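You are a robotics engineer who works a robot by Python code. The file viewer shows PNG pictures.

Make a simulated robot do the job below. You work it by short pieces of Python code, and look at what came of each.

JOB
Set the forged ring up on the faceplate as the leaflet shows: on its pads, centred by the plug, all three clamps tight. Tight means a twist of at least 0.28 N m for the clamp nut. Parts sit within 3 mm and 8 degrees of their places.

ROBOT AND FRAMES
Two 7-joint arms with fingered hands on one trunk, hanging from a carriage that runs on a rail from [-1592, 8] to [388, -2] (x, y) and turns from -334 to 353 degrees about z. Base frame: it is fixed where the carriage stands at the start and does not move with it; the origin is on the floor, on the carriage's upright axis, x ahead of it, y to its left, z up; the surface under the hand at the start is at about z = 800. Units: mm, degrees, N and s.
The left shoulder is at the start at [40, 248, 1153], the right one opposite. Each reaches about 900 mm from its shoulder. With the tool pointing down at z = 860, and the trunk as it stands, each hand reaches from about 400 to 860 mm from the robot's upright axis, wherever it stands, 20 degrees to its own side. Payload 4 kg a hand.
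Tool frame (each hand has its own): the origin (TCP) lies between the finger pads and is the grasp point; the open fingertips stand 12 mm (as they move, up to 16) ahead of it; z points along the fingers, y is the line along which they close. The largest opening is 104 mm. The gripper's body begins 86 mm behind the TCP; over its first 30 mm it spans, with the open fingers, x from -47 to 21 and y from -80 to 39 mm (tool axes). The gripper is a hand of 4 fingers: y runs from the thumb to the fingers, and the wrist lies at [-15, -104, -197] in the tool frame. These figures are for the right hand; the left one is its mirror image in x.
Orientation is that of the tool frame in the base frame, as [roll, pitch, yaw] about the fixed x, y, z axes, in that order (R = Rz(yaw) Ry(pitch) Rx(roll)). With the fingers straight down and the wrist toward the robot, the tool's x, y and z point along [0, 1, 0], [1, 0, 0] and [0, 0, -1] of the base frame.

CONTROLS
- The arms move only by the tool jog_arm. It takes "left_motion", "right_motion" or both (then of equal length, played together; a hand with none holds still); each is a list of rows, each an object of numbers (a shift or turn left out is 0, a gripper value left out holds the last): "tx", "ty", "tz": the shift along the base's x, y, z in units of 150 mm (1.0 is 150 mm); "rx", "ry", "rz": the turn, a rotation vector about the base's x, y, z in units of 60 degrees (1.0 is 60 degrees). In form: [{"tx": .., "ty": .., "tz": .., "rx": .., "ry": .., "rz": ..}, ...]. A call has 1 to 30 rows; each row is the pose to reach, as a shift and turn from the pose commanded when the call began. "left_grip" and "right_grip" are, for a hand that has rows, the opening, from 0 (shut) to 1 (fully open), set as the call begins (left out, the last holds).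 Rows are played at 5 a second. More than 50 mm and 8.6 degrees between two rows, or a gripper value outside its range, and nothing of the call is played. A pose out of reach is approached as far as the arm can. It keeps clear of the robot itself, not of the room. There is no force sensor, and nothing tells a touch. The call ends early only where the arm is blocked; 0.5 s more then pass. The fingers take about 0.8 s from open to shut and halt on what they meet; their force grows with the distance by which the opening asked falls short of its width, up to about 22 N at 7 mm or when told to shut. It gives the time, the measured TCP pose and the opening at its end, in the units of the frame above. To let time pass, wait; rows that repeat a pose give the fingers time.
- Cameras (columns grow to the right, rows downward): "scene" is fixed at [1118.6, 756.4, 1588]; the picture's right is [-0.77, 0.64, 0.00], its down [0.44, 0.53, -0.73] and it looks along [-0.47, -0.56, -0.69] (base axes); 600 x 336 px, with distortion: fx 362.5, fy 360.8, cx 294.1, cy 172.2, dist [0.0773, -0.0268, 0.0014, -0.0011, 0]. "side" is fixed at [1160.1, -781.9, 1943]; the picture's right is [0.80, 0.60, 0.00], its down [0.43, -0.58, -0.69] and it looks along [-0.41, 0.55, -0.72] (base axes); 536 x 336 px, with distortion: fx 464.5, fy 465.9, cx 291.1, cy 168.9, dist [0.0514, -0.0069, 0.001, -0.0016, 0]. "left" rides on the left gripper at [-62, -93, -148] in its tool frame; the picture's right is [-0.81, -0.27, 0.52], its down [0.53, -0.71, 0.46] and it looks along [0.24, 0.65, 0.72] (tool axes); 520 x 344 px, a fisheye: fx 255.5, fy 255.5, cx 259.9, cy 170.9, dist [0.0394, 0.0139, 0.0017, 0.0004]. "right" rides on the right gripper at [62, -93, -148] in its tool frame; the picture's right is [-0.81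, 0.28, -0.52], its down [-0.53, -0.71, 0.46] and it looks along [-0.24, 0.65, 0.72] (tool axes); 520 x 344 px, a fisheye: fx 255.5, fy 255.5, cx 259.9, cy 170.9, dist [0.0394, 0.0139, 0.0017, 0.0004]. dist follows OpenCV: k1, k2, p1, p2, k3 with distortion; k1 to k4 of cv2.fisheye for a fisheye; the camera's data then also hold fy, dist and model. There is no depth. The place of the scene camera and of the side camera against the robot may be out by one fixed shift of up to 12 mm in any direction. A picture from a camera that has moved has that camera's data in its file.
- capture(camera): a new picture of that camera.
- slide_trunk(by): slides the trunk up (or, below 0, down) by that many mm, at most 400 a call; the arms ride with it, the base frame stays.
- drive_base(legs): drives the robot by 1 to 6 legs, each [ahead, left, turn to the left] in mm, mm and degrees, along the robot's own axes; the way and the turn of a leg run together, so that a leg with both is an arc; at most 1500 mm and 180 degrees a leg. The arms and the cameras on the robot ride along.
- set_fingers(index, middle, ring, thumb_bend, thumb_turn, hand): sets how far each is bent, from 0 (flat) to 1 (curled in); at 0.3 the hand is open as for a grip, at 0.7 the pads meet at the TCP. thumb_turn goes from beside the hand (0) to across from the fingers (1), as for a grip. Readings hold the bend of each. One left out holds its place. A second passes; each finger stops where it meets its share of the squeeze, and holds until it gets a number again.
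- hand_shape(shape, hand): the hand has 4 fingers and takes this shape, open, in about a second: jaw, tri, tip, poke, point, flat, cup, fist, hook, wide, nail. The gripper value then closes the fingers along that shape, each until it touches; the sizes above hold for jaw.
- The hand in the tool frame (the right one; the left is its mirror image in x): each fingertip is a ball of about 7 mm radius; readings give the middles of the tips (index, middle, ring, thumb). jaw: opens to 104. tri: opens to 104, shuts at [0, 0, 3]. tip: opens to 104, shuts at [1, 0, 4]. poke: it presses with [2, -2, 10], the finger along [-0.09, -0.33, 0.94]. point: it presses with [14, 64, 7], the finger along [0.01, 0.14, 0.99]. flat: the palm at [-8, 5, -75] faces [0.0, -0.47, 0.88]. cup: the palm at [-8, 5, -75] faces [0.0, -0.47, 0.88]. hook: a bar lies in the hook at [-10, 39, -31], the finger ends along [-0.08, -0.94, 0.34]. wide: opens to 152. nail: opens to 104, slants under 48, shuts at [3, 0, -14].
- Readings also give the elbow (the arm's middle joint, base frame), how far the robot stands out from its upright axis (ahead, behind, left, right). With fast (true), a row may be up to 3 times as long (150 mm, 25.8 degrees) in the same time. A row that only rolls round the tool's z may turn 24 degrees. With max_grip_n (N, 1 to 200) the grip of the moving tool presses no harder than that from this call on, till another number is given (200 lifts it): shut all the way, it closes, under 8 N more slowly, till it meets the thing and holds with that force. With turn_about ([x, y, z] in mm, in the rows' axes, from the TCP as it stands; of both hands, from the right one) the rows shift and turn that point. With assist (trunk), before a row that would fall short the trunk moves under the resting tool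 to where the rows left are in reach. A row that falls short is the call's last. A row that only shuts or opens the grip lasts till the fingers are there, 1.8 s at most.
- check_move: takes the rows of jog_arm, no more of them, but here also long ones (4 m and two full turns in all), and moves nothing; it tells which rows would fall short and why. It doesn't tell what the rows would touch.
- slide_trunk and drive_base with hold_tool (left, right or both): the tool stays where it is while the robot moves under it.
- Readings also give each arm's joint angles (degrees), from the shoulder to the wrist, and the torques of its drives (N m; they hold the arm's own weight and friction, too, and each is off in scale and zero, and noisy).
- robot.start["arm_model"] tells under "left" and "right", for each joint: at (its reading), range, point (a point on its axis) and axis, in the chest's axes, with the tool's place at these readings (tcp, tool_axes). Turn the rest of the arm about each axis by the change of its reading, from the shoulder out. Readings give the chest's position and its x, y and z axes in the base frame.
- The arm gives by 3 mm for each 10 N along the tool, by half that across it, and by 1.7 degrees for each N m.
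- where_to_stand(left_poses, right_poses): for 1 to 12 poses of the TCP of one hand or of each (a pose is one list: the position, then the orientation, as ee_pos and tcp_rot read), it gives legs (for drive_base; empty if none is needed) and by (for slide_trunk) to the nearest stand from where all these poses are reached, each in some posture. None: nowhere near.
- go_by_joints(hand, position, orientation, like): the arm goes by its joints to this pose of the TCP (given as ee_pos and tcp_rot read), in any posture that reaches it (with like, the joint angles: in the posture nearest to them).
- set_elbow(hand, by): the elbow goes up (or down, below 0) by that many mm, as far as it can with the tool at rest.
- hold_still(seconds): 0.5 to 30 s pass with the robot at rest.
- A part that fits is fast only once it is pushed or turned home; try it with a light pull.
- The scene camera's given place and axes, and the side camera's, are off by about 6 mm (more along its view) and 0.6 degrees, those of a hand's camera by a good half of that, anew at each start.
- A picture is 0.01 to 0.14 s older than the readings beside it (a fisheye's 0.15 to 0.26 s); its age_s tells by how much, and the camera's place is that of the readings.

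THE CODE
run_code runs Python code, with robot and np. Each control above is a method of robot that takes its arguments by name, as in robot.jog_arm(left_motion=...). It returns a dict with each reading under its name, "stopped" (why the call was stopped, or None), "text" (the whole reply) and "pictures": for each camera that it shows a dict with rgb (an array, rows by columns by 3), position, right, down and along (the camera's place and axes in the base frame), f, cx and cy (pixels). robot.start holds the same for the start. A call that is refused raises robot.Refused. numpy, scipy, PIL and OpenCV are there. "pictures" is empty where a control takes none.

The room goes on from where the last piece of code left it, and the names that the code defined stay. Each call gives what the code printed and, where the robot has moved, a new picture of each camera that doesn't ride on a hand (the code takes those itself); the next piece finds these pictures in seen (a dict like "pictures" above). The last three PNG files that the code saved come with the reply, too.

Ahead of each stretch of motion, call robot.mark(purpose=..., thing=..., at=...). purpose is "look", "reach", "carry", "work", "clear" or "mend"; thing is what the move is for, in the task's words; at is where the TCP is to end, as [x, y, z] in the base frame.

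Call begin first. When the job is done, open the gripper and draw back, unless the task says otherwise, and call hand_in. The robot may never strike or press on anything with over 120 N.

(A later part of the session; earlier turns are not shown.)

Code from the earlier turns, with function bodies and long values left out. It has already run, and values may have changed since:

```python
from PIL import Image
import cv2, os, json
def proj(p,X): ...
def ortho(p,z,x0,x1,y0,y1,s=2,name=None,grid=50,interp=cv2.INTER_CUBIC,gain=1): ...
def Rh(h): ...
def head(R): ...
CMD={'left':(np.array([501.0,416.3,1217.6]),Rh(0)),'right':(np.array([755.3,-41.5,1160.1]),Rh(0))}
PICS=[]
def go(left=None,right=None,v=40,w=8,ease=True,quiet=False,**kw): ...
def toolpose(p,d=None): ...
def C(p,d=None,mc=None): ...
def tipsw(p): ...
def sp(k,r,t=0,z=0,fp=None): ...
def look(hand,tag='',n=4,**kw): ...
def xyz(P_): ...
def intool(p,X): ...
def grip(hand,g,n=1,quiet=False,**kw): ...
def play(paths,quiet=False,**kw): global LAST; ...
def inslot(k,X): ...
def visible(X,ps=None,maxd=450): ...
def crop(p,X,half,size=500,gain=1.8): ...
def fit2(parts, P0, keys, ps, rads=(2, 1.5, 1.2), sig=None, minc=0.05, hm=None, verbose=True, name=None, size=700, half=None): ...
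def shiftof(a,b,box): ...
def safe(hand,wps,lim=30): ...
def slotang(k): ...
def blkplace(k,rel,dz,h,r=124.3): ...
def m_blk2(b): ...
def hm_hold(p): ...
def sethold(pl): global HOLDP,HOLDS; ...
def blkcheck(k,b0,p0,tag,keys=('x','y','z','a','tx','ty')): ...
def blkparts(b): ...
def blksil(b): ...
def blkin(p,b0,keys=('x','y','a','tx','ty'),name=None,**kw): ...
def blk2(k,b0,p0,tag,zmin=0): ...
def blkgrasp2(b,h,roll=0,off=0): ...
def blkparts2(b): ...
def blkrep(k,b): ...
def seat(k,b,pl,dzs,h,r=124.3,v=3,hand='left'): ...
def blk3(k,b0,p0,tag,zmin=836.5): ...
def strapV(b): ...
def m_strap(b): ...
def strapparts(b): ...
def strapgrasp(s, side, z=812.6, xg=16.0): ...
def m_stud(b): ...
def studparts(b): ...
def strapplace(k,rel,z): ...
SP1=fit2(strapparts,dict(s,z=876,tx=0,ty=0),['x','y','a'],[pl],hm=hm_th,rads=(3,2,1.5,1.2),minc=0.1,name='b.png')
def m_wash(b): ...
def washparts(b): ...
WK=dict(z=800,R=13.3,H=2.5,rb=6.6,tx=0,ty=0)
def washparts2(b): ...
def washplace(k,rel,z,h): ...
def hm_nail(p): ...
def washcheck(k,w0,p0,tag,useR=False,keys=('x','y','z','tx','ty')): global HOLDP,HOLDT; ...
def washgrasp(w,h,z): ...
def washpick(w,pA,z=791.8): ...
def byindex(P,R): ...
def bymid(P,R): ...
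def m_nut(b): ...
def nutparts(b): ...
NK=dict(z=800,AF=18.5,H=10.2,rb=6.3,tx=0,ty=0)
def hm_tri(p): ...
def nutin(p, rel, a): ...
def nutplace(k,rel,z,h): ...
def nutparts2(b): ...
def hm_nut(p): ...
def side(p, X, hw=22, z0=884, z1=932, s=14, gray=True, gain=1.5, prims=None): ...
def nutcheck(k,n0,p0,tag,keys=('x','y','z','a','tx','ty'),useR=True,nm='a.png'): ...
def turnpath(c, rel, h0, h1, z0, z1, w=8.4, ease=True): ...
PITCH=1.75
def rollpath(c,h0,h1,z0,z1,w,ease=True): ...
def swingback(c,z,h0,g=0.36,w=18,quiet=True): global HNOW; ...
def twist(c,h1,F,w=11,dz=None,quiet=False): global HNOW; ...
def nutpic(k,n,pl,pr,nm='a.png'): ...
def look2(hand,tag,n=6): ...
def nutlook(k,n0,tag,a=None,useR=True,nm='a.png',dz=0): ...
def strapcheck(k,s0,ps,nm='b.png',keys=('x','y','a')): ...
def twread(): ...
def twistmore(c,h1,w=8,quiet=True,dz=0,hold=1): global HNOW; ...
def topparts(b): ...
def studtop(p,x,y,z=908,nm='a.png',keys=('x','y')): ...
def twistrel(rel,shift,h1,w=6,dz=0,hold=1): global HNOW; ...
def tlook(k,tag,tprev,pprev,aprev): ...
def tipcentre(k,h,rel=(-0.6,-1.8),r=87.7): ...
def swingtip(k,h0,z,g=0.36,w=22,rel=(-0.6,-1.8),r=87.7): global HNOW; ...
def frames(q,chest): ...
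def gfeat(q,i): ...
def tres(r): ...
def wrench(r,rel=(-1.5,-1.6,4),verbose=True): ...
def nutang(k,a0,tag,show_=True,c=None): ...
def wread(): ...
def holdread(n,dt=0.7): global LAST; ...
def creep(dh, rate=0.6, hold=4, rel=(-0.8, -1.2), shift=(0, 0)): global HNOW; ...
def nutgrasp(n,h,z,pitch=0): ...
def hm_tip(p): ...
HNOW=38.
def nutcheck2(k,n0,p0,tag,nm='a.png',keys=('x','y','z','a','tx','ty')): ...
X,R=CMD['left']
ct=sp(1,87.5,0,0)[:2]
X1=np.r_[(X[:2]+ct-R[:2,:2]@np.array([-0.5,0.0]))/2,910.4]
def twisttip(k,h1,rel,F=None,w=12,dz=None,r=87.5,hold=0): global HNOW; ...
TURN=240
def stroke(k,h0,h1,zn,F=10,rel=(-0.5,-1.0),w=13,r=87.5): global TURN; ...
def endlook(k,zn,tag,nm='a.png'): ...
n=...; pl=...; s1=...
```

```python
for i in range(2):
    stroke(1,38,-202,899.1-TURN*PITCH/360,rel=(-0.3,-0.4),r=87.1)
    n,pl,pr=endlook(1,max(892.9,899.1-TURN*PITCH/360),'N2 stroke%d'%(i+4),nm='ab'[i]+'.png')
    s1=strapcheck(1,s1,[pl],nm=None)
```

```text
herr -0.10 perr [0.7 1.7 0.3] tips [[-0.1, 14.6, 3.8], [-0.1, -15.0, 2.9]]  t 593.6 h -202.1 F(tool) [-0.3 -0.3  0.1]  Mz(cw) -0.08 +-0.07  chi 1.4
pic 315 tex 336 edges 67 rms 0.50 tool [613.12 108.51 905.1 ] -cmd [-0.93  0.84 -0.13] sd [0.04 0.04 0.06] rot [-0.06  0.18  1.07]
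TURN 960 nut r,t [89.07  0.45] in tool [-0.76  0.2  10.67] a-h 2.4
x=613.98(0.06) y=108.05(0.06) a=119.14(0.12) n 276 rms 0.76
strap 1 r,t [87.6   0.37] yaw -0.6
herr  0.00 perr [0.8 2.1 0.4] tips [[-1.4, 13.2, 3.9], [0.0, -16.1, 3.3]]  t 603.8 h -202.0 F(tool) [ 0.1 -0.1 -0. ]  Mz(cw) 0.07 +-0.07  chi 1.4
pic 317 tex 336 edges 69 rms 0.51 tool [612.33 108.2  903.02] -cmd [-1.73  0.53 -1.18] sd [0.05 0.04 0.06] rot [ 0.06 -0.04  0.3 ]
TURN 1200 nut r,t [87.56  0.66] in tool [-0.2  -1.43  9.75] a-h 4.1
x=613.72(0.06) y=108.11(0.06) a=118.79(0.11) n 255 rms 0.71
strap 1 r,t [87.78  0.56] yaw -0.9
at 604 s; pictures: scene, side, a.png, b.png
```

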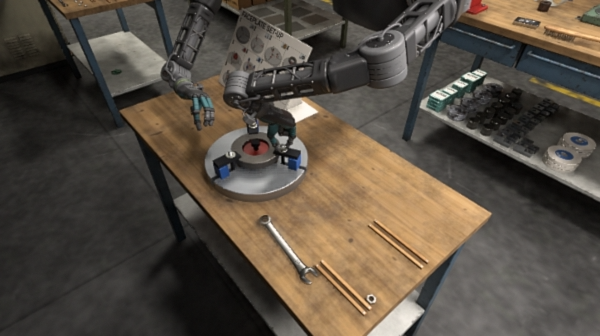

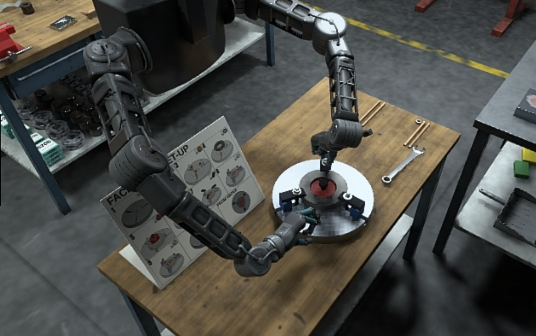

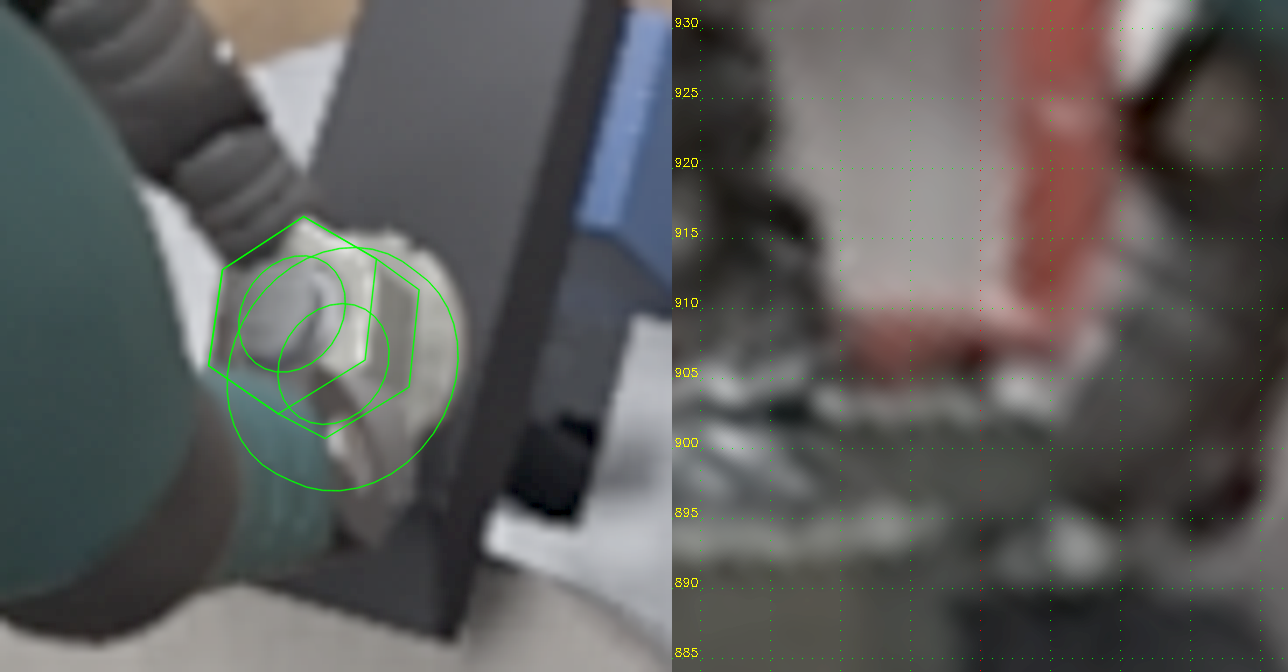

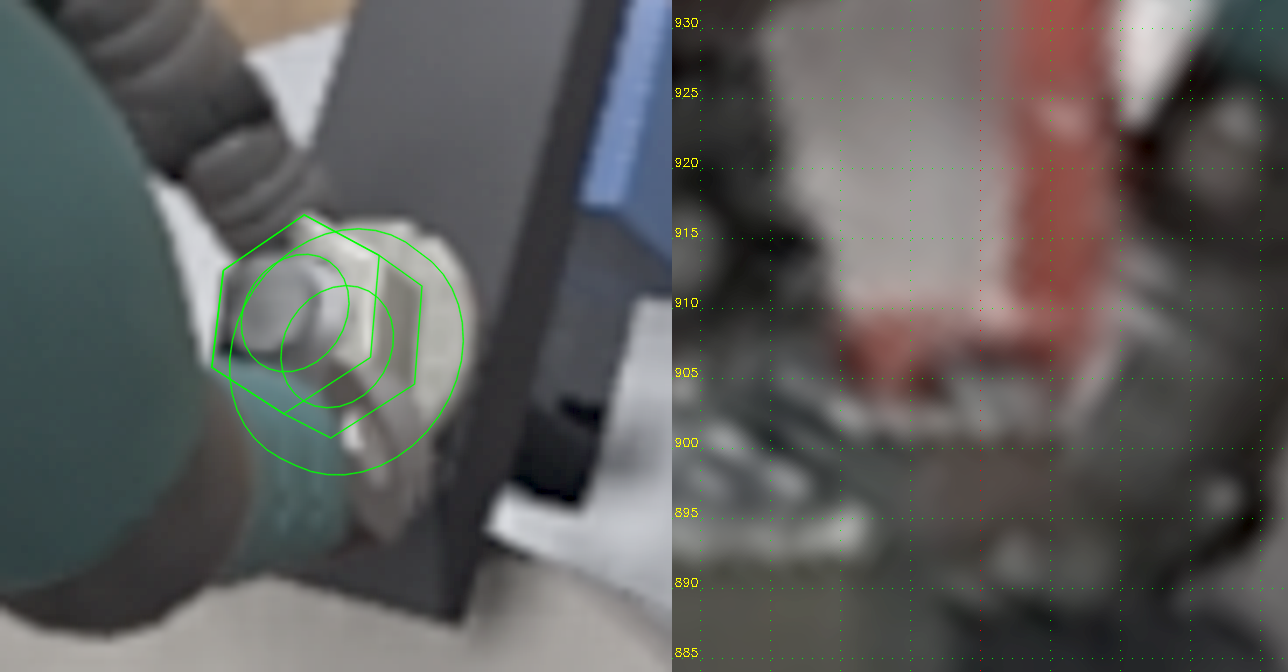

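```python
robot.mark(purpose='work',thing='second clamp nut: tighten it',at=[614.3,108.1,904.4])
stroke(1,38,-142,892.9,F=200,rel=(-0.4,-1.2),r=87.1,w=11)
n,pl,pr=endlook(1,892.9,'N2 stroke6')
s1=strapcheck(1,s1,[pl],nm=None)
```

```text
herr  0.00 perr [-0.6  0.5  1. ] tips [[-1.0, 12.6, 4.1], [-1.1, -15.2, 2.9]]  t 613.3 h -142.0 F(tool) [0.7 2.5 0.3]  Mz(cw) 0.03 +-0.07  chi 1.2
pic 319 tex 278 edges 65 rms 0.49 tool [612.53 107.16 903.47] -cmd [-1.31  0.42 -0.73] sd [0.04 0.05 0.05] rot [-0.31  0.12  0.52]
TURN 1380 nut r,t [88.09  1.19] in tool [-0.44 -1.   10.56] a-h 4.5
x=613.52(0.07) y=107.98(0.07) a=118.61(0.13) n 228 rms 0.59
strap 1 r,t [87.76  0.8 ] yaw -1.1
at 613 s; pictures: scene, side, a.png
```

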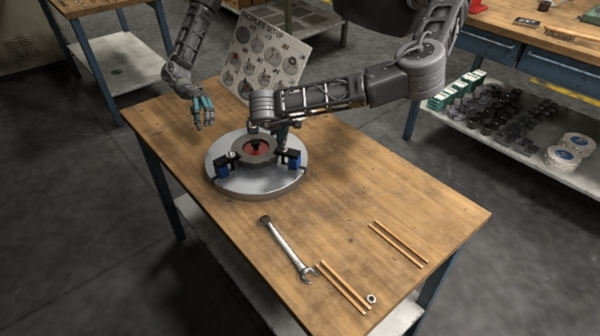

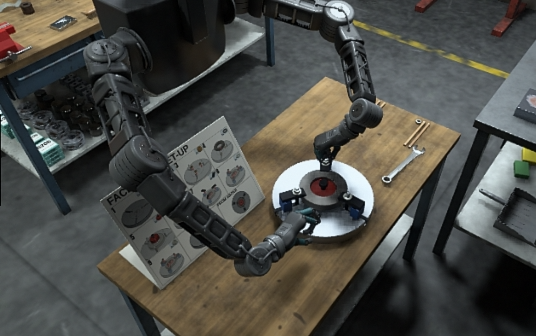

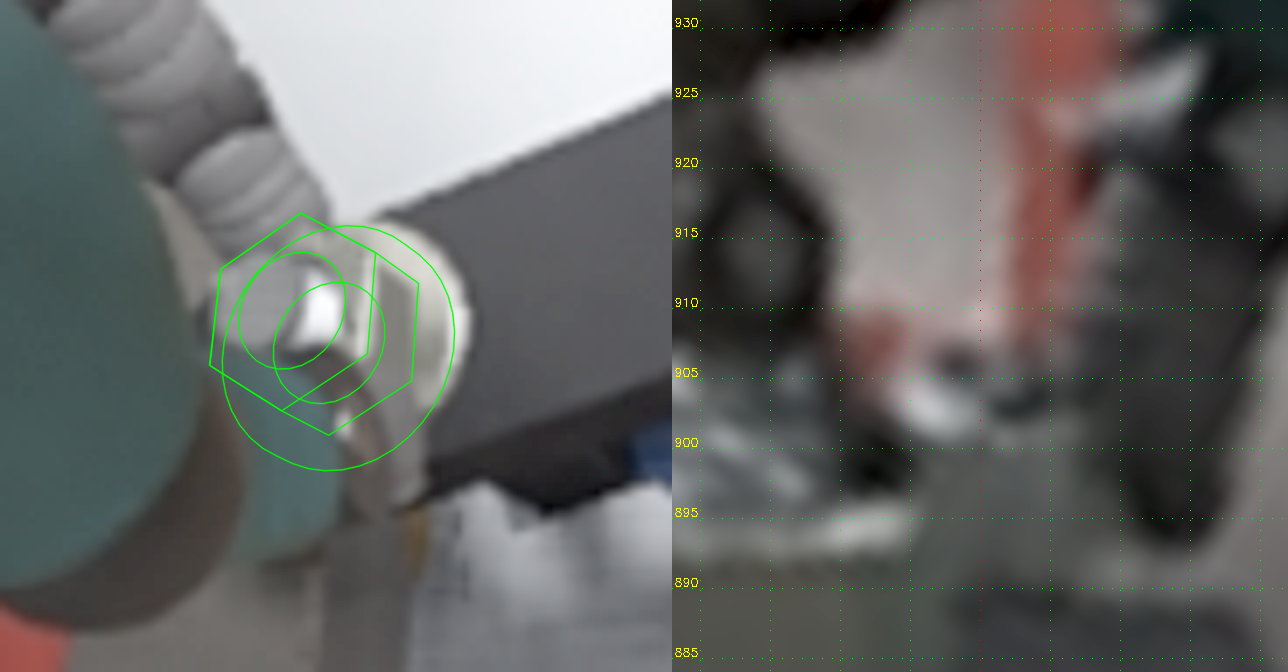

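```python
twistrel([-0.4,-1.0],[1.0,0.3],-202,w=8,hold=0); TURN+=60; wread()
n,pl,pr=endlook(1,892.9,'N2 stroke6b')
s1=strapcheck(1,s1,[pl],nm=None)
```

```text
h -202 herr -0.00 tq [21.94, -1.3, 7.9, -0.2, 0.28, -0.77, 0.17] tips [[-0.5, 13.3, 3.7], [8.7, -2.5, -58.5], [-2.1, -14.8, 2.7]] open 11.9
herr -0.00 perr [0.3 2.7 0.6] tips [[-0.5, 13.3, 3.7], [-2.1, -14.8, 2.7]]  t 616.2 h -202.0 F(tool) [ 1.  -0.4 -4.7]  Mz(cw) 0.11 +-0.07  chi 0.6
pic 321 tex 332 edges 68 rms 0.50 tool [612.63 108.82 903.41] -cmd [-1.68  0.83 -0.79] sd [0.05 0.04 0.06] rot [0.01 0.23 0.35]
TURN 1440 nut r,t [88.34 -0.11] in tool [-0.64 -1.29 10.5 ] a-h 10.4
x=613.25(0.06) y=108.15(0.07) a=118.22(0.11) n 261 rms 0.71
strap 1 r,t [88.04  0.95] yaw -1.5
at 616 s; pictures: scene, side, a.png
```

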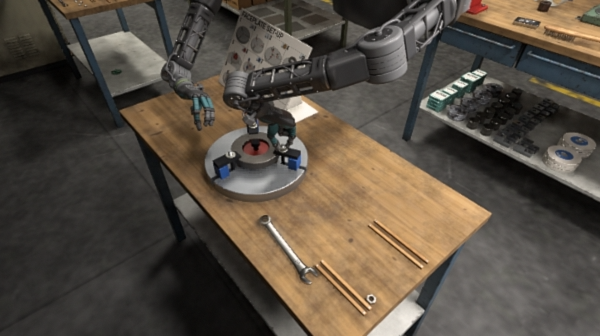

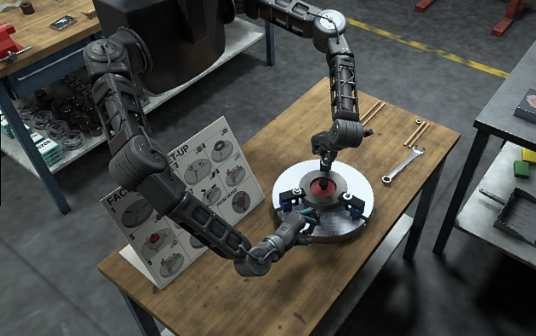

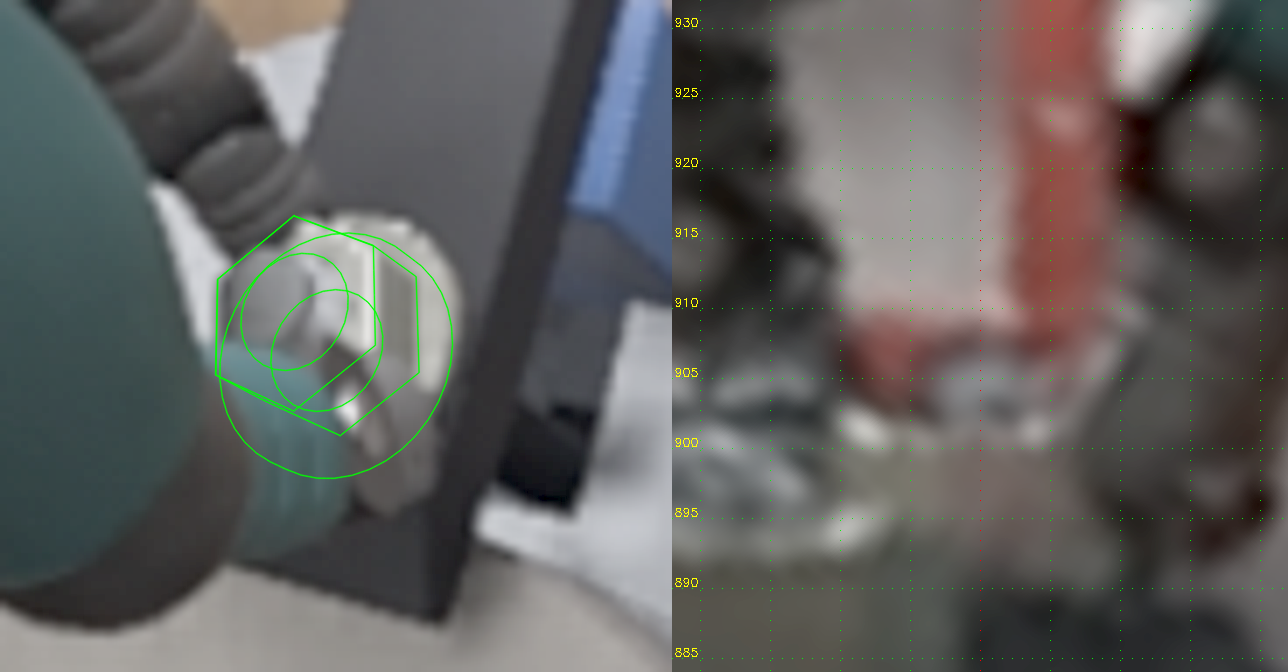

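```python
swingtip(1,-12,904.5,g=0.35,w=22,rel=(-0.4,-1.3),r=88.0)
grip('left',0,quiet=True,max_grip_n=200); wread()
creep(-30,rate=1.5,hold=3,rel=(-0.5,-1.3))
nn,pl,im=nutang(1,-30,'N2 bite1'); Image.fromarray(im).save('a.png')
```

```text
herr -0.20 perr [-0.9 -1.5 -0.7] tips [[0.2, 11.7, 4.2], [0.3, -16.0, 2.2]]  t 622.6 h -12.2 F(tool) [ 1.  -1.1 -0.1]  Mz(cw) 0.01 +-0.08  chi 1.6
herr  0.00 perr [-1.1 -0.8  0.3] tips [[-0.8, 12.4, 3.8], [-1.4, -15.3, 2.3]]  t 627.3 h -42.0 F(tool) [ 0.2 -0.9  0.1]  Mz(cw) 0.03 +-0.08  chi 1.6
pic 323 tex 114 edges 82 rms 0.66 tool [614.96 107.85 903.62] -cmd [-0.42 -0.13 -0.88] sd [0.06 0.06 0.06] rot [0.04 0.05 0.1 ]
nut r,t [88.73  0.5 ] in tool [-0.28 -1.97] a -32.4 a-h 9.5
at 627 s; pictures: scene, side, a.png
```

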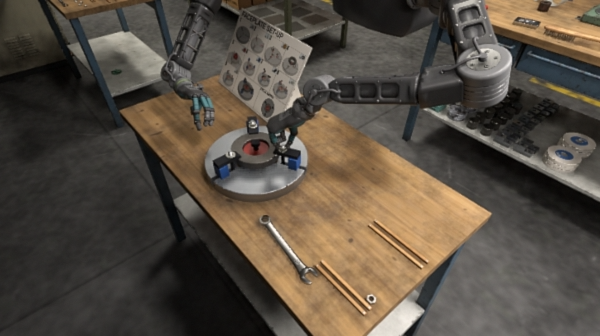

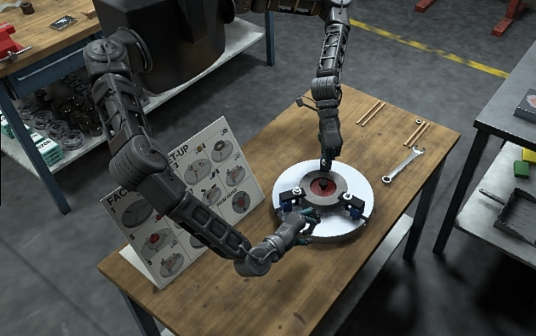

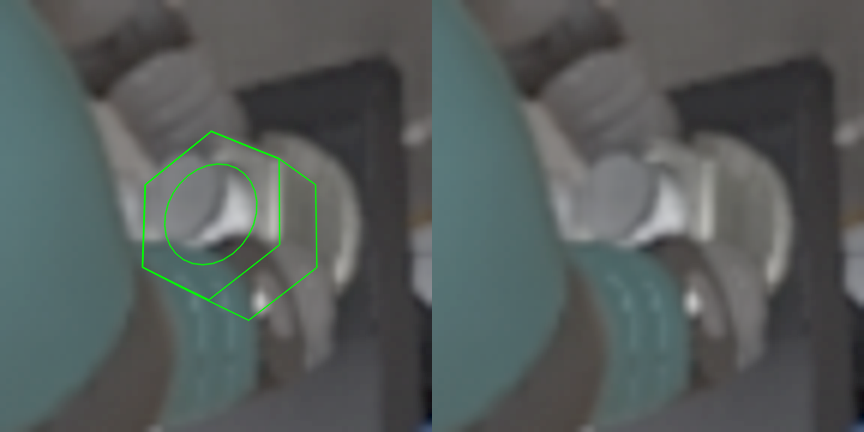

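```python
def lagnow(k,a0,tag):
    nn,pl,im=nutang(k,a0,tag); return nn,pl,im,(nn['a']-head(toolpose(pl)[1])+30)%60-30
lag=9.5; ims=[]
for i in range(3):
    step=min(14,19.5-lag)
    if step<2.5: break
    w_=creep(-step,rate=1.0,hold=3,rel=(-0.4,-1.7))
    nn,pl,im,lag=lagnow(1,HNOW+lag+2,'N2 bite'); ims.append(im[:,432:])
    if -w_[5]>0.25: break
Image.fromarray(np.hstack(ims)).save('a.png')
```

```text
herr  0.20 perr [-1.  -0.6  0.3] tips [[-0.8, 12.4, 3.8], [-0.7, -14.8, 1.5]]  t 630.0 h -51.8 F(tool) [0.1 0.3 1.1]  Mz(cw) 0.11 +-0.09  chi 1.4
pic 324 tex 117 edges 84 rms 0.68 tool [614.77 107.68 903.59] -cmd [-0.43 -0.06 -0.91] sd [0.07 0.05 0.06] rot [ 0.06 -0.06  0.23]
nut r,t [88.78  0.47] in tool [-0.34 -1.97] a -45.5 a-h 6.2
herr  0.26 perr [-0.9 -0.2  0.3] tips [[-0.8, 12.4, 3.8], [-1.0, -16.6, 1.9]]  t 633.5 h -65.0 F(tool) [ 0.7 -0.1  1. ]  Mz(cw) 0.18 +-0.09  chi 2.2
pic 325 tex 118 edges 96 rms 0.70 tool [614.48 107.29 903.59] -cmd [-0.44 -0.16 -0.91] sd [0.07 0.06 0.04] rot [ 0.24 -0.04  0.28]
nut r,t [88.34  0.62] in tool [-0.48 -1.59] a -59.2 a-h 5.8
herr  0.66 perr [-1.  -0.9  1. ] tips [[-0.8, 12.4, 3.8], [0.7, -15.4, 1.8]]  t 637.0 h -78.3 F(tool) [-0.   0.1  0.8]  Mz(cw) 0.16 +-0.09  chi 1.6
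pic 326 tex 132 edges 82 rms 0.63 tool [613.76 106.98 903.7 ] -cmd [-0.8  -0.26 -0.8 ] sd [0.06 0.07 0.05] rot [-0.11 -0.07  0.59]
nut r,t [88.47  0.23] in tool [ 0.28 -1.91] a -64.9 a-h 13.4
at 637 s; pictures: scene, side, a.png
```

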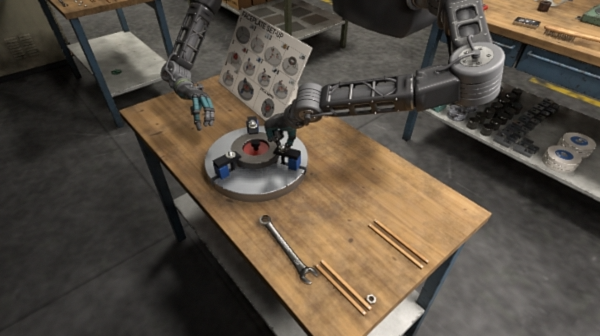

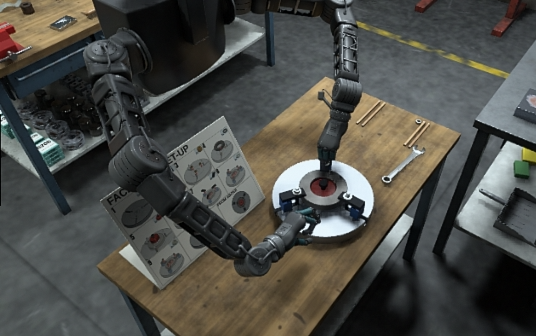

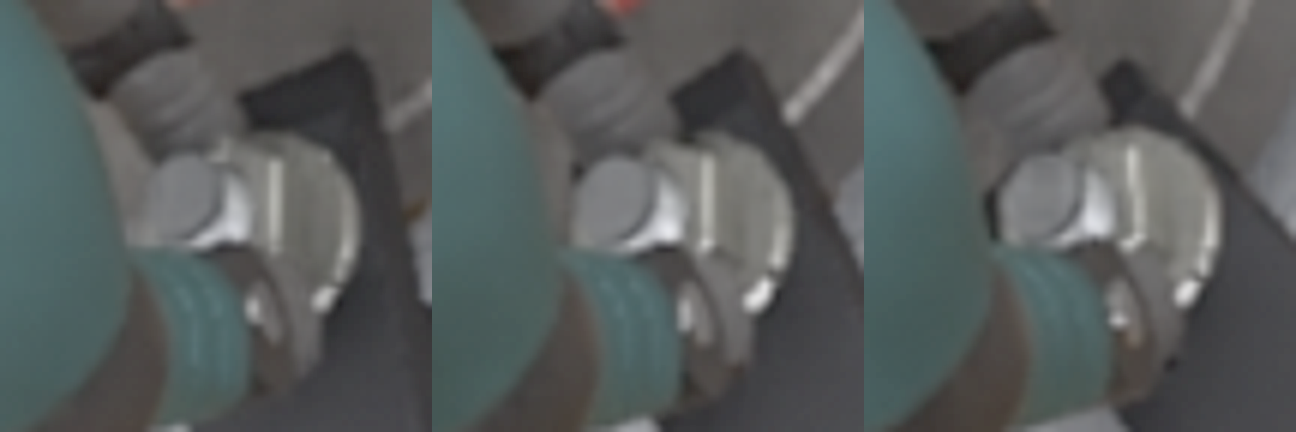

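```python
R=CMD['left'][1]
creep(-5,rate=0.7,hold=3,rel=(0,-1.8),shift=R[:2,0]*1.1); W_=holdread(2,0.5)
nn,pl,im,lag=lagnow(1,HNOW+16,'N2 bite5'); Image.fromarray(im).save('a.png')
```

```text
herr  0.76 perr [-2.2  0.5  1.2] tips [[-1.3, 12.5, 3.8], [-1.0, -16.0, 1.5]]  t 639.3 h -83.2 F(tool) [ 1.4 -1.3  0.6]  Mz(cw) 0.24 +-0.08  chi 1.0
herr  0.76 perr [-2.2  0.5  1.2] tips [[-1.3, 12.5, 3.8], [-1.0, -16.0, 1.5]]  t 639.8 h -83.2 F(tool) [ 1.7 -1.4  0.7]  Mz(cw) 0.30 +-0.08  chi 0.7
herr  0.86 perr [-2.1  0.4  1.2] tips [[-1.3, 12.5, 3.8], [-1.0, -16.0, 1.5]]  t 640.3 h -83.1 F(tool) [ 1.2 -1.6  0.6]  Mz(cw) 0.26 +-0.08  chi 0.7
pic 327 tex 140 edges 80 rms 0.56 tool [614.4  107.14 903.7 ] -cmd [-1.08 -0.29 -0.8 ] sd [0.05 0.08 0.08] rot [-0.18 -0.05  0.72]
nut r,t [88.6  0.3] in tool [-0.65 -1.94] a -64.0 a-h 19.2
at 640 s; pictures: scene, side, a.png
```

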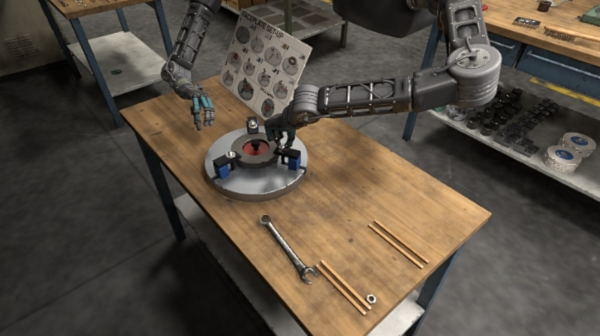

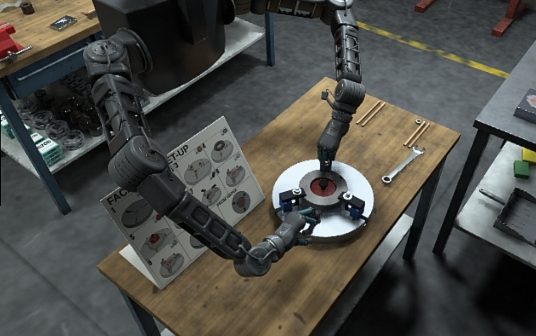

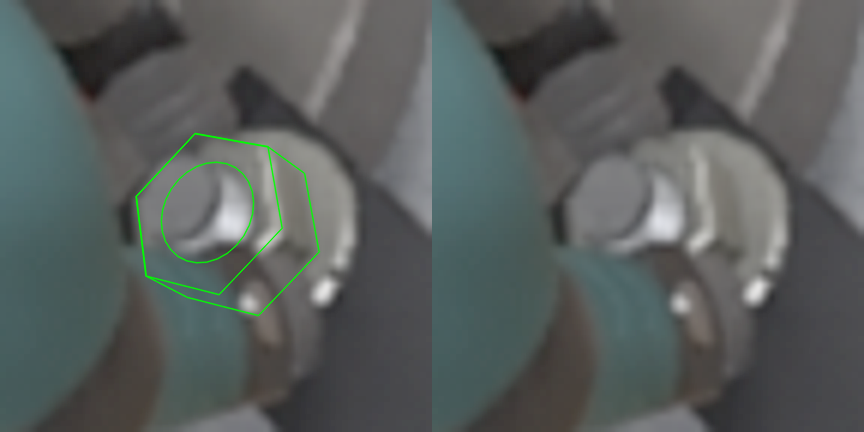

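```python
creep(-2,rate=0.5,hold=4,rel=(-0.5,-1.8)); W_=holdread(2,0.5)
nn,pl,im,lag=lagnow(1,HNOW+20,'N2 bite6'); Image.fromarray(im).save('a.png')
```

```text
herr  0.66 perr [-2.1  0.6  1.2] tips [[-1.3, 12.5, 3.8], [-1.4, -16.0, 3.5]]  t 642.1 h -85.3 F(tool) [ 0.6 -0.5  1.1]  Mz(cw) 0.27 +-0.08  chi 0.6
herr  0.66 perr [-2.1  0.6  1.2] tips [[-1.3, 12.5, 3.8], [-1.4, -16.0, 3.5]]  t 642.6 h -85.3 F(tool) [1.  0.1 2. ]  Mz(cw) 0.30 +-0.08  chi 1.4
herr  0.66 perr [-2.2  0.6  1.2] tips [[-1.3, 12.5, 3.8], [-1.4, -16.0, 3.5]]  t 643.1 h -85.3 F(tool) [ 0.5 -0.7  0.9]  Mz(cw) 0.29 +-0.08  chi 0.7
pic 328 tex 144 edges 76 rms 0.56 tool [614.36 107.04 903.69] -cmd [-1.06 -0.36 -0.81] sd [0.05 0.08 0.08] rot [-0.1   0.19  0.7 ]
nut r,t [88.69  0.2 ] in tool [-0.58 -2.12] a -68.7 a-h 16.6
at 643 s; pictures: scene, side, a.png
```

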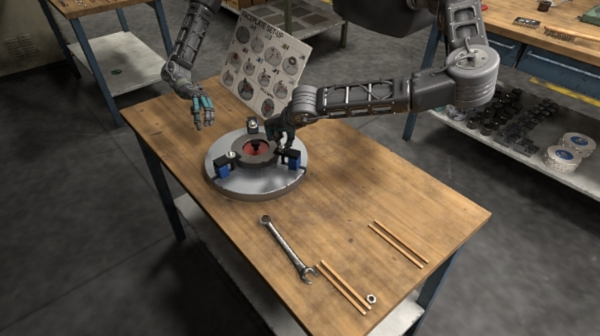

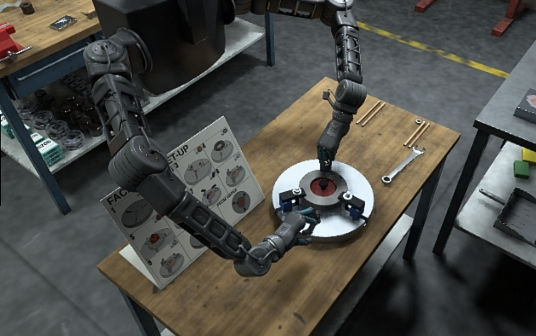

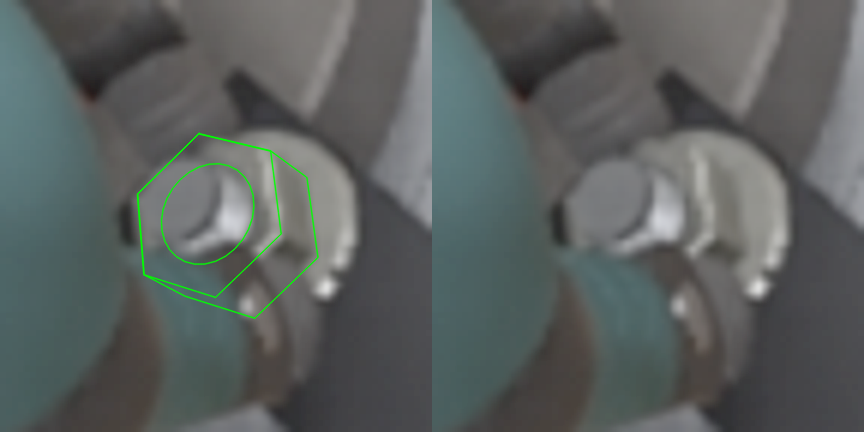

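```python
def edgeang(p,k=None):
    # angle of the bright near edge of the nut's top, in the tool's frame (precise lag measure)
    X,R=toolpose(p); cp=C(p); s=12; us=np.arange(-14,0,1/s); vs=np.arange(-8,10,1/s); U,V=np.meshgrid(us,vs)
    Pw=X+U.ravel()[:,None]*R[:,0]+V.ravel()[:,None]*R[:,1]; Pw[:,2]=902.7
    uv=proj(cp,Pw).astype(np.float32).reshape(U.shape+(2,)); im=cv2.remap(p['rgb'],uv[...,0].copy(),uv[...,1].copy(),cv2.INTER_CUBIC)
    return np.clip(255*(im/255.)**(1/1.4),0,255).astype(np.uint8)[::-1,::-1].copy()
creep(-4,rate=0.5,hold=3,rel=(-0.5,-1.8)); W_=holdread(2,0.5)
nn,pl,im,lag=lagnow(1,HNOW+19,'N2 bite7')
Image.fromarray(cv2.resize(np.hstack([edgeang(PICS[i]) for i in (297,326,327,328,pl['id'])]),None,fx=1.7,fy=1.7)).save('a.png')
```

```text
herr  0.26 perr [-2.1  0.8  1. ] tips [[-1.3, 12.5, 3.8], [-1.4, -16.0, 3.5]]  t 645.4 h -89.7 F(tool) [ 0.2 -0.6 -0.1]  Mz(cw) 0.20 +-0.08  chi 1.7
herr  0.26 perr [-2.1  0.7  1.1] tips [[-1.3, 12.5, 3.8], [-1.4, -16.0, 3.5]]  t 645.9 h -89.7 F(tool) [ 0.7 -0.8  0.1]  Mz(cw) 0.33 +-0.08  chi 1.0
herr  0.26 perr [-2.1  0.7  1.1] tips [[-1.3, 12.5, 3.8], [-1.4, -16.0, 3.5]]  t 646.4 h -89.7 F(tool) [0.6 0.2 1.5]  Mz(cw) 0.27 +-0.08  chi 0.9
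pic 329 tex 152 edges 77 rms 0.58 tool [614.22 107.03 903.76] -cmd [-1.08 -0.34 -0.74] sd [0.05 0.08 0.11] rot [-0.16 -0.14  0.42]
nut r,t [88.71  0.3 ] in tool [-0.75 -2.06] a -72.2 a-h 17.4
at 646 s; pictures: scene, side, a.png
```

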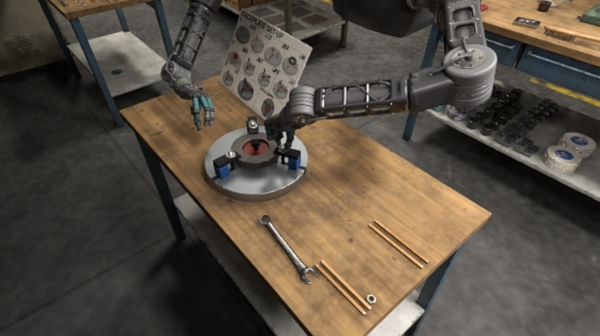

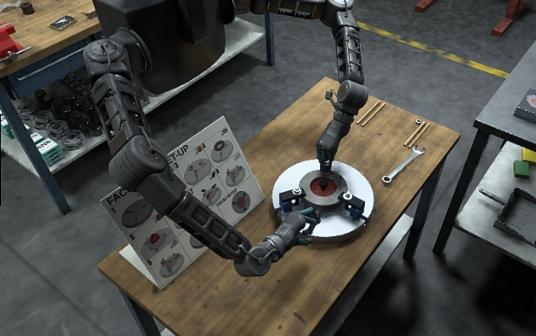

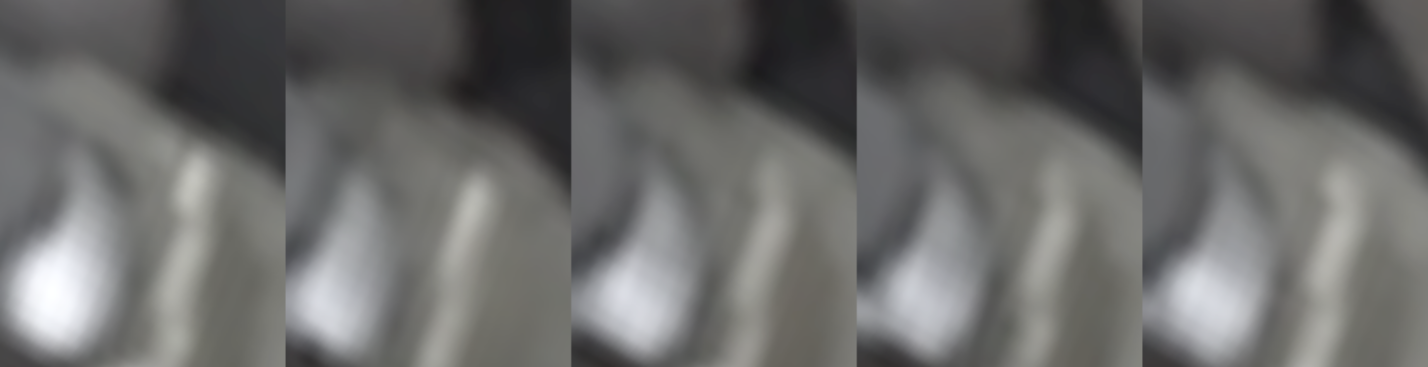

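```python
ids=[329]
for i in range(2):
    creep(-3.5,rate=0.5,hold=2,rel=(-0.6,-1.9)); W_=holdread(1,0.5)
    nn,pl,im,lag=lagnow(1,HNOW+19,'N2 bite8'); ids.append(pl['id'])
    if lag>20.5 or abs(W_[0][0])+abs(W_[0][1])>6: break
Image.fromarray(np.vstack([np.hstack([cv2.resize(edgeang(PICS[i]),None,fx=2,fy=2) for i in [297]+ids])])).save('a.png')
```

```text
herr  0.36 perr [-2.2  0.5  1.1] tips [[-1.3, 12.5, 3.8], [0.6, -15.8, 3.2]]  t 648.4 h -93.1 F(tool) [ 0.4 -0.7  1.1]  Mz(cw) 0.39 +-0.08  chi 2.0
herr  0.36 perr [-2.1  0.6  1.1] tips [[-1.3, 12.5, 3.8], [0.6, -15.8, 3.2]]  t 648.9 h -93.1 F(tool) [ 0.3 -0.8  0.9]  Mz(cw) 0.33 +-0.08  chi 0.9
pic 330 tex 162 edges 78 rms 0.54 tool [614.01 107.23 903.67] -cmd [-1.17 -0.1  -0.83] sd [0.05 0.08 0.1 ] rot [-0.11  0.04  0.46]
nut r,t [88.69  0.11] in tool [-0.45 -1.9 ] a -73.9 a-h 19.1
herr -0.05 perr [ 4.1  8.9 -3.2] tips [[-2.9, 0.1, -0.4], [6.5, 6.6, -5.9]]  t 651.2 h -97.0 F(tool) [ -4.3 -11.7   4.6]  Mz(cw) 0.13 +-0.08  chi 1.9
herr -0.15 perr [ 4.1  8.9 -3.2] tips [[-2.9, 0.1, -0.4], [6.5, 6.6, -5.9]]  t 652.0 h -97.1 F(tool) [ -4.3 -11.9   4.6]  Mz(cw) 0.07 +-0.08  chi 1.4
pic 331 tex 159 edges 73 rms 0.60 tool [616.87  98.75 907.78] -cmd [ 1.8  -8.55  3.28] sd [0.05 0.08 0.11] rot [-0.85 -0.14 -0.1 ]
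nut r,t [89.08 -0.11] in tool [ -4.58 -10.56] a -74.1 a-h 22.9
at 655 s; pictures: scene, side, a.png
```

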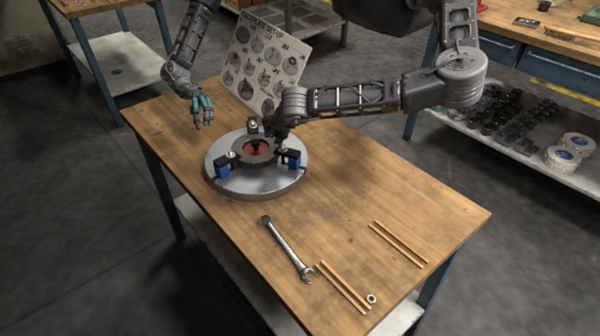

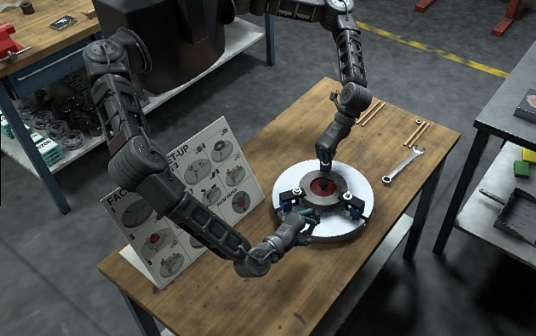

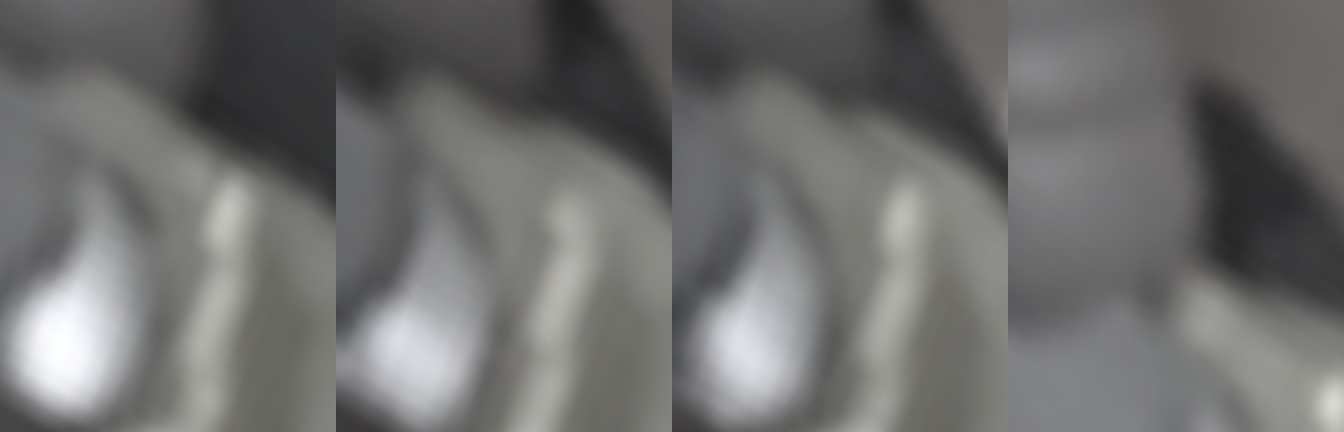

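```python
print(tipsw(pl)[[0,3]], sp(1,88.7,0.1,0))
pr=look('right','N2 slipped',n=6,verbose=False)
Image.fromarray(np.hstack([crop(pl,[613.5,109,903],48,672,1.7),side(pr,[613.5,109],gray=False)])).save('a.png')
```

```text
[[613.97  99.01 908.17]
 [622.49  91.49 913.8 ]] [613.66 109.14   0.  ]
at 658 s; pictures: a.png
```

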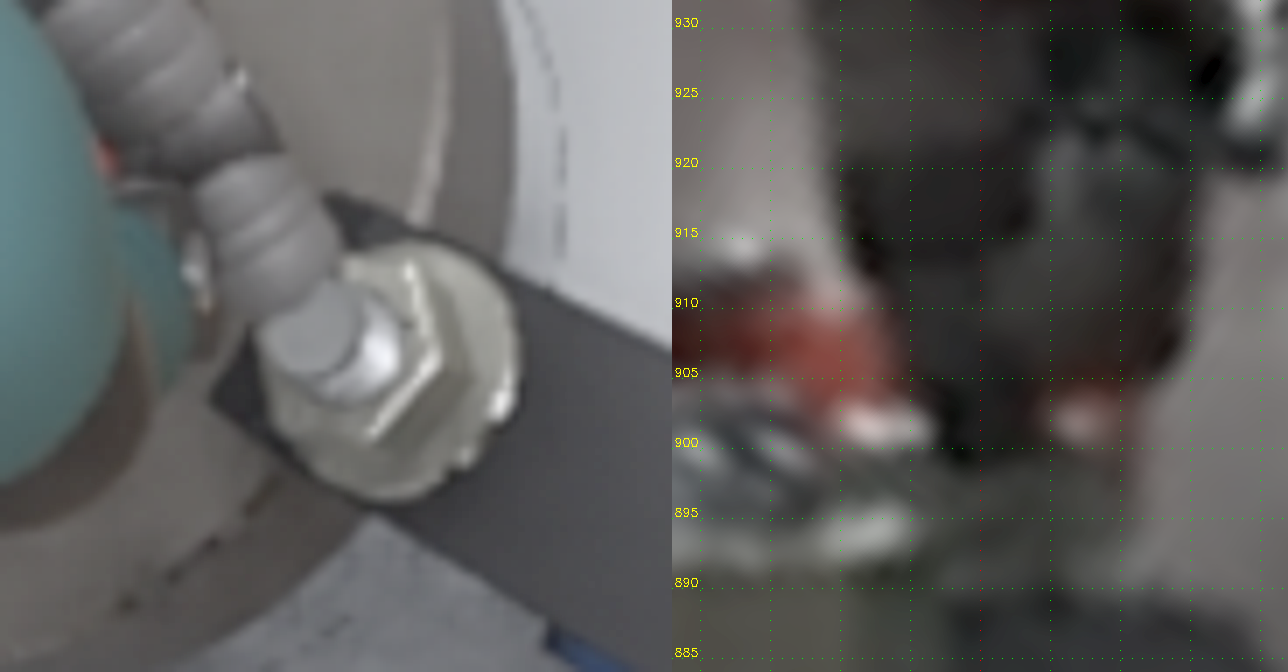

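```python
X,R=CMD['left']
robot.mark(purpose='mend',thing='second clamp nut: lift the slipped pinch off the stud',at=[float(X[0]+1.5),float(X[1]-8),922.0])
go(left=[(X+[1.8,-10,4.5],R,5),(X+[1.8,-10,18],R,6)],quiet=True,ease='soft')
c=tipcentre(1,HNOW,rel=(-0.5,-1.8),r=88.6)
go(left=[([c[0],c[1],923],R,4)],left_grip=0.36,quiet=True); wread()
nn,pl,im=nutang(1,-74,'N2 released'); Image.fromarray(im).save('a.png')
s1=strapcheck(1,s1,[pl],nm='b.png')
wf=fit2(lambda b:washparts(b)[:1],dict(WK,x=613.3,y=109.3,z=889.6),['x','y'],[pl],hm=hm_tip,rads=(2.5,1.5,1.2)); print('washer',inslot(1,xyz(wf)))
```

```text
herr -0.04 perr [-0.1  0.5 -0.1] tips [[0.5, 26.7, 4.4], [0.5, -27.4, 2.3]]  t 662.2 h -97.0 F(tool) [0.4 0.1 0.7]  Mz(cw) -0.03 +-0.08  chi 1.9
pic 333 tex 178 edges 76 rms 0.51 tool [613.42 107.12 922.61] -cmd [-0.66 -0.14 -0.39] sd [0.05 0.09 0.11] rot [-0.06  0.18 -0.03]
nut r,t [88.45  0.08] in tool [ 0.25 -1.89] a -73.7 a-h 23.2
x=613.38(0.06) y=108.10(0.05) a=117.93(0.11) n 242 rms 0.55
strap 1 r,t [87.93  0.86] yaw -1.8
x=613.06(0.10) y=108.54(0.13) n 42 rms 0.66
washer [ 88.47   0.92 889.6 ]
at 662 s; pictures: scene, side, a.png, b.png
```

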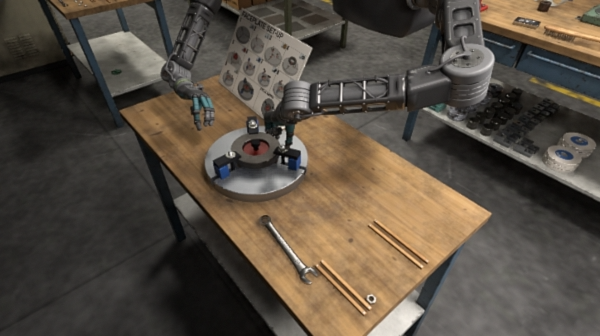

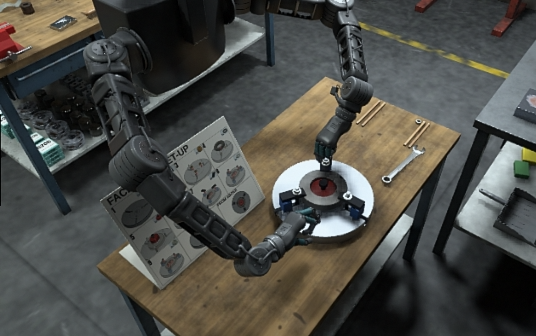

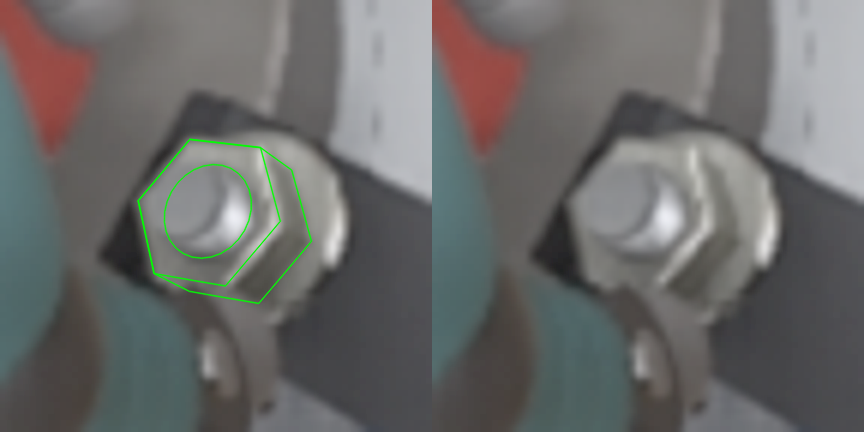

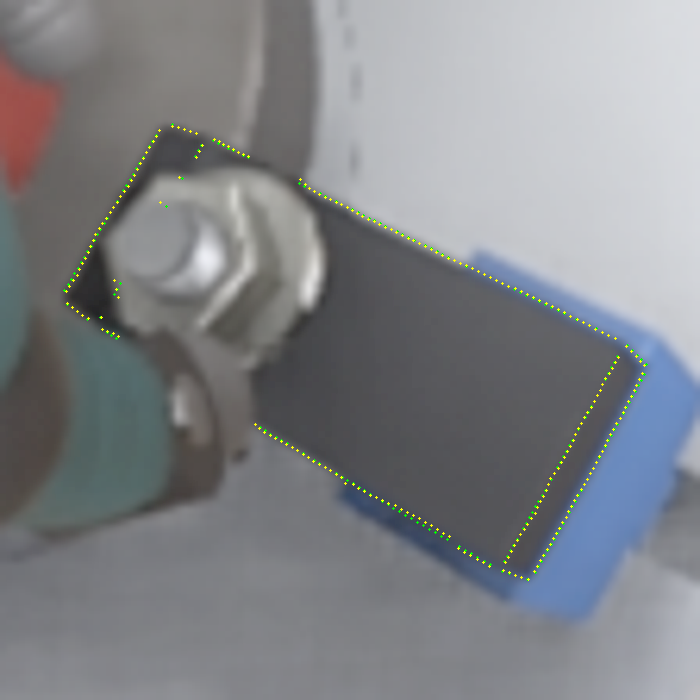

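```python
vs=sorted(visible([803,440,808],maxd=450),key=lambda a:a[2]); print(vs)
ims=[ortho(C(PICS[i]),807.5,775,831,405,461,8,grid=5,gain=1.5) for i in [v[0] for v in vs[:6]]]
while len(ims)%3: ims.append(np.zeros_like(ims[0]))
Image.fromarray(np.vstack([np.hstack(ims[i:i+3]) for i in range(0,len(ims),3)])).save('a.png')
vs=sorted(visible([779,234,808],maxd=450),key=lambda a:a[2]); print(vs[:8])
ims=[ortho(C(PICS[i]),810,757,801,212,256,10,grid=5,gain=1.5) for i in [v[0] for v in vs[:3]]]
Image.fromarray(np.hstack(ims)).save('b.png')
```

```text
[(170, 'l', 241), (169, 'l', 255), (301, 'l', 304), (300, 'l', 313), (302, 'l', 315), (164, 'l', 345), (165, 'l', 345), (162, 'l', 357)]
[(219, 'l', 173), (218, 'l', 187), (216, 'l', 197), (214, 'l', 209), (215, 'l', 209), (217, 'l', 214), (179, 'l', 267), (178, 'l', 278)]
at 662 s; pictures: a.png, b.png
```

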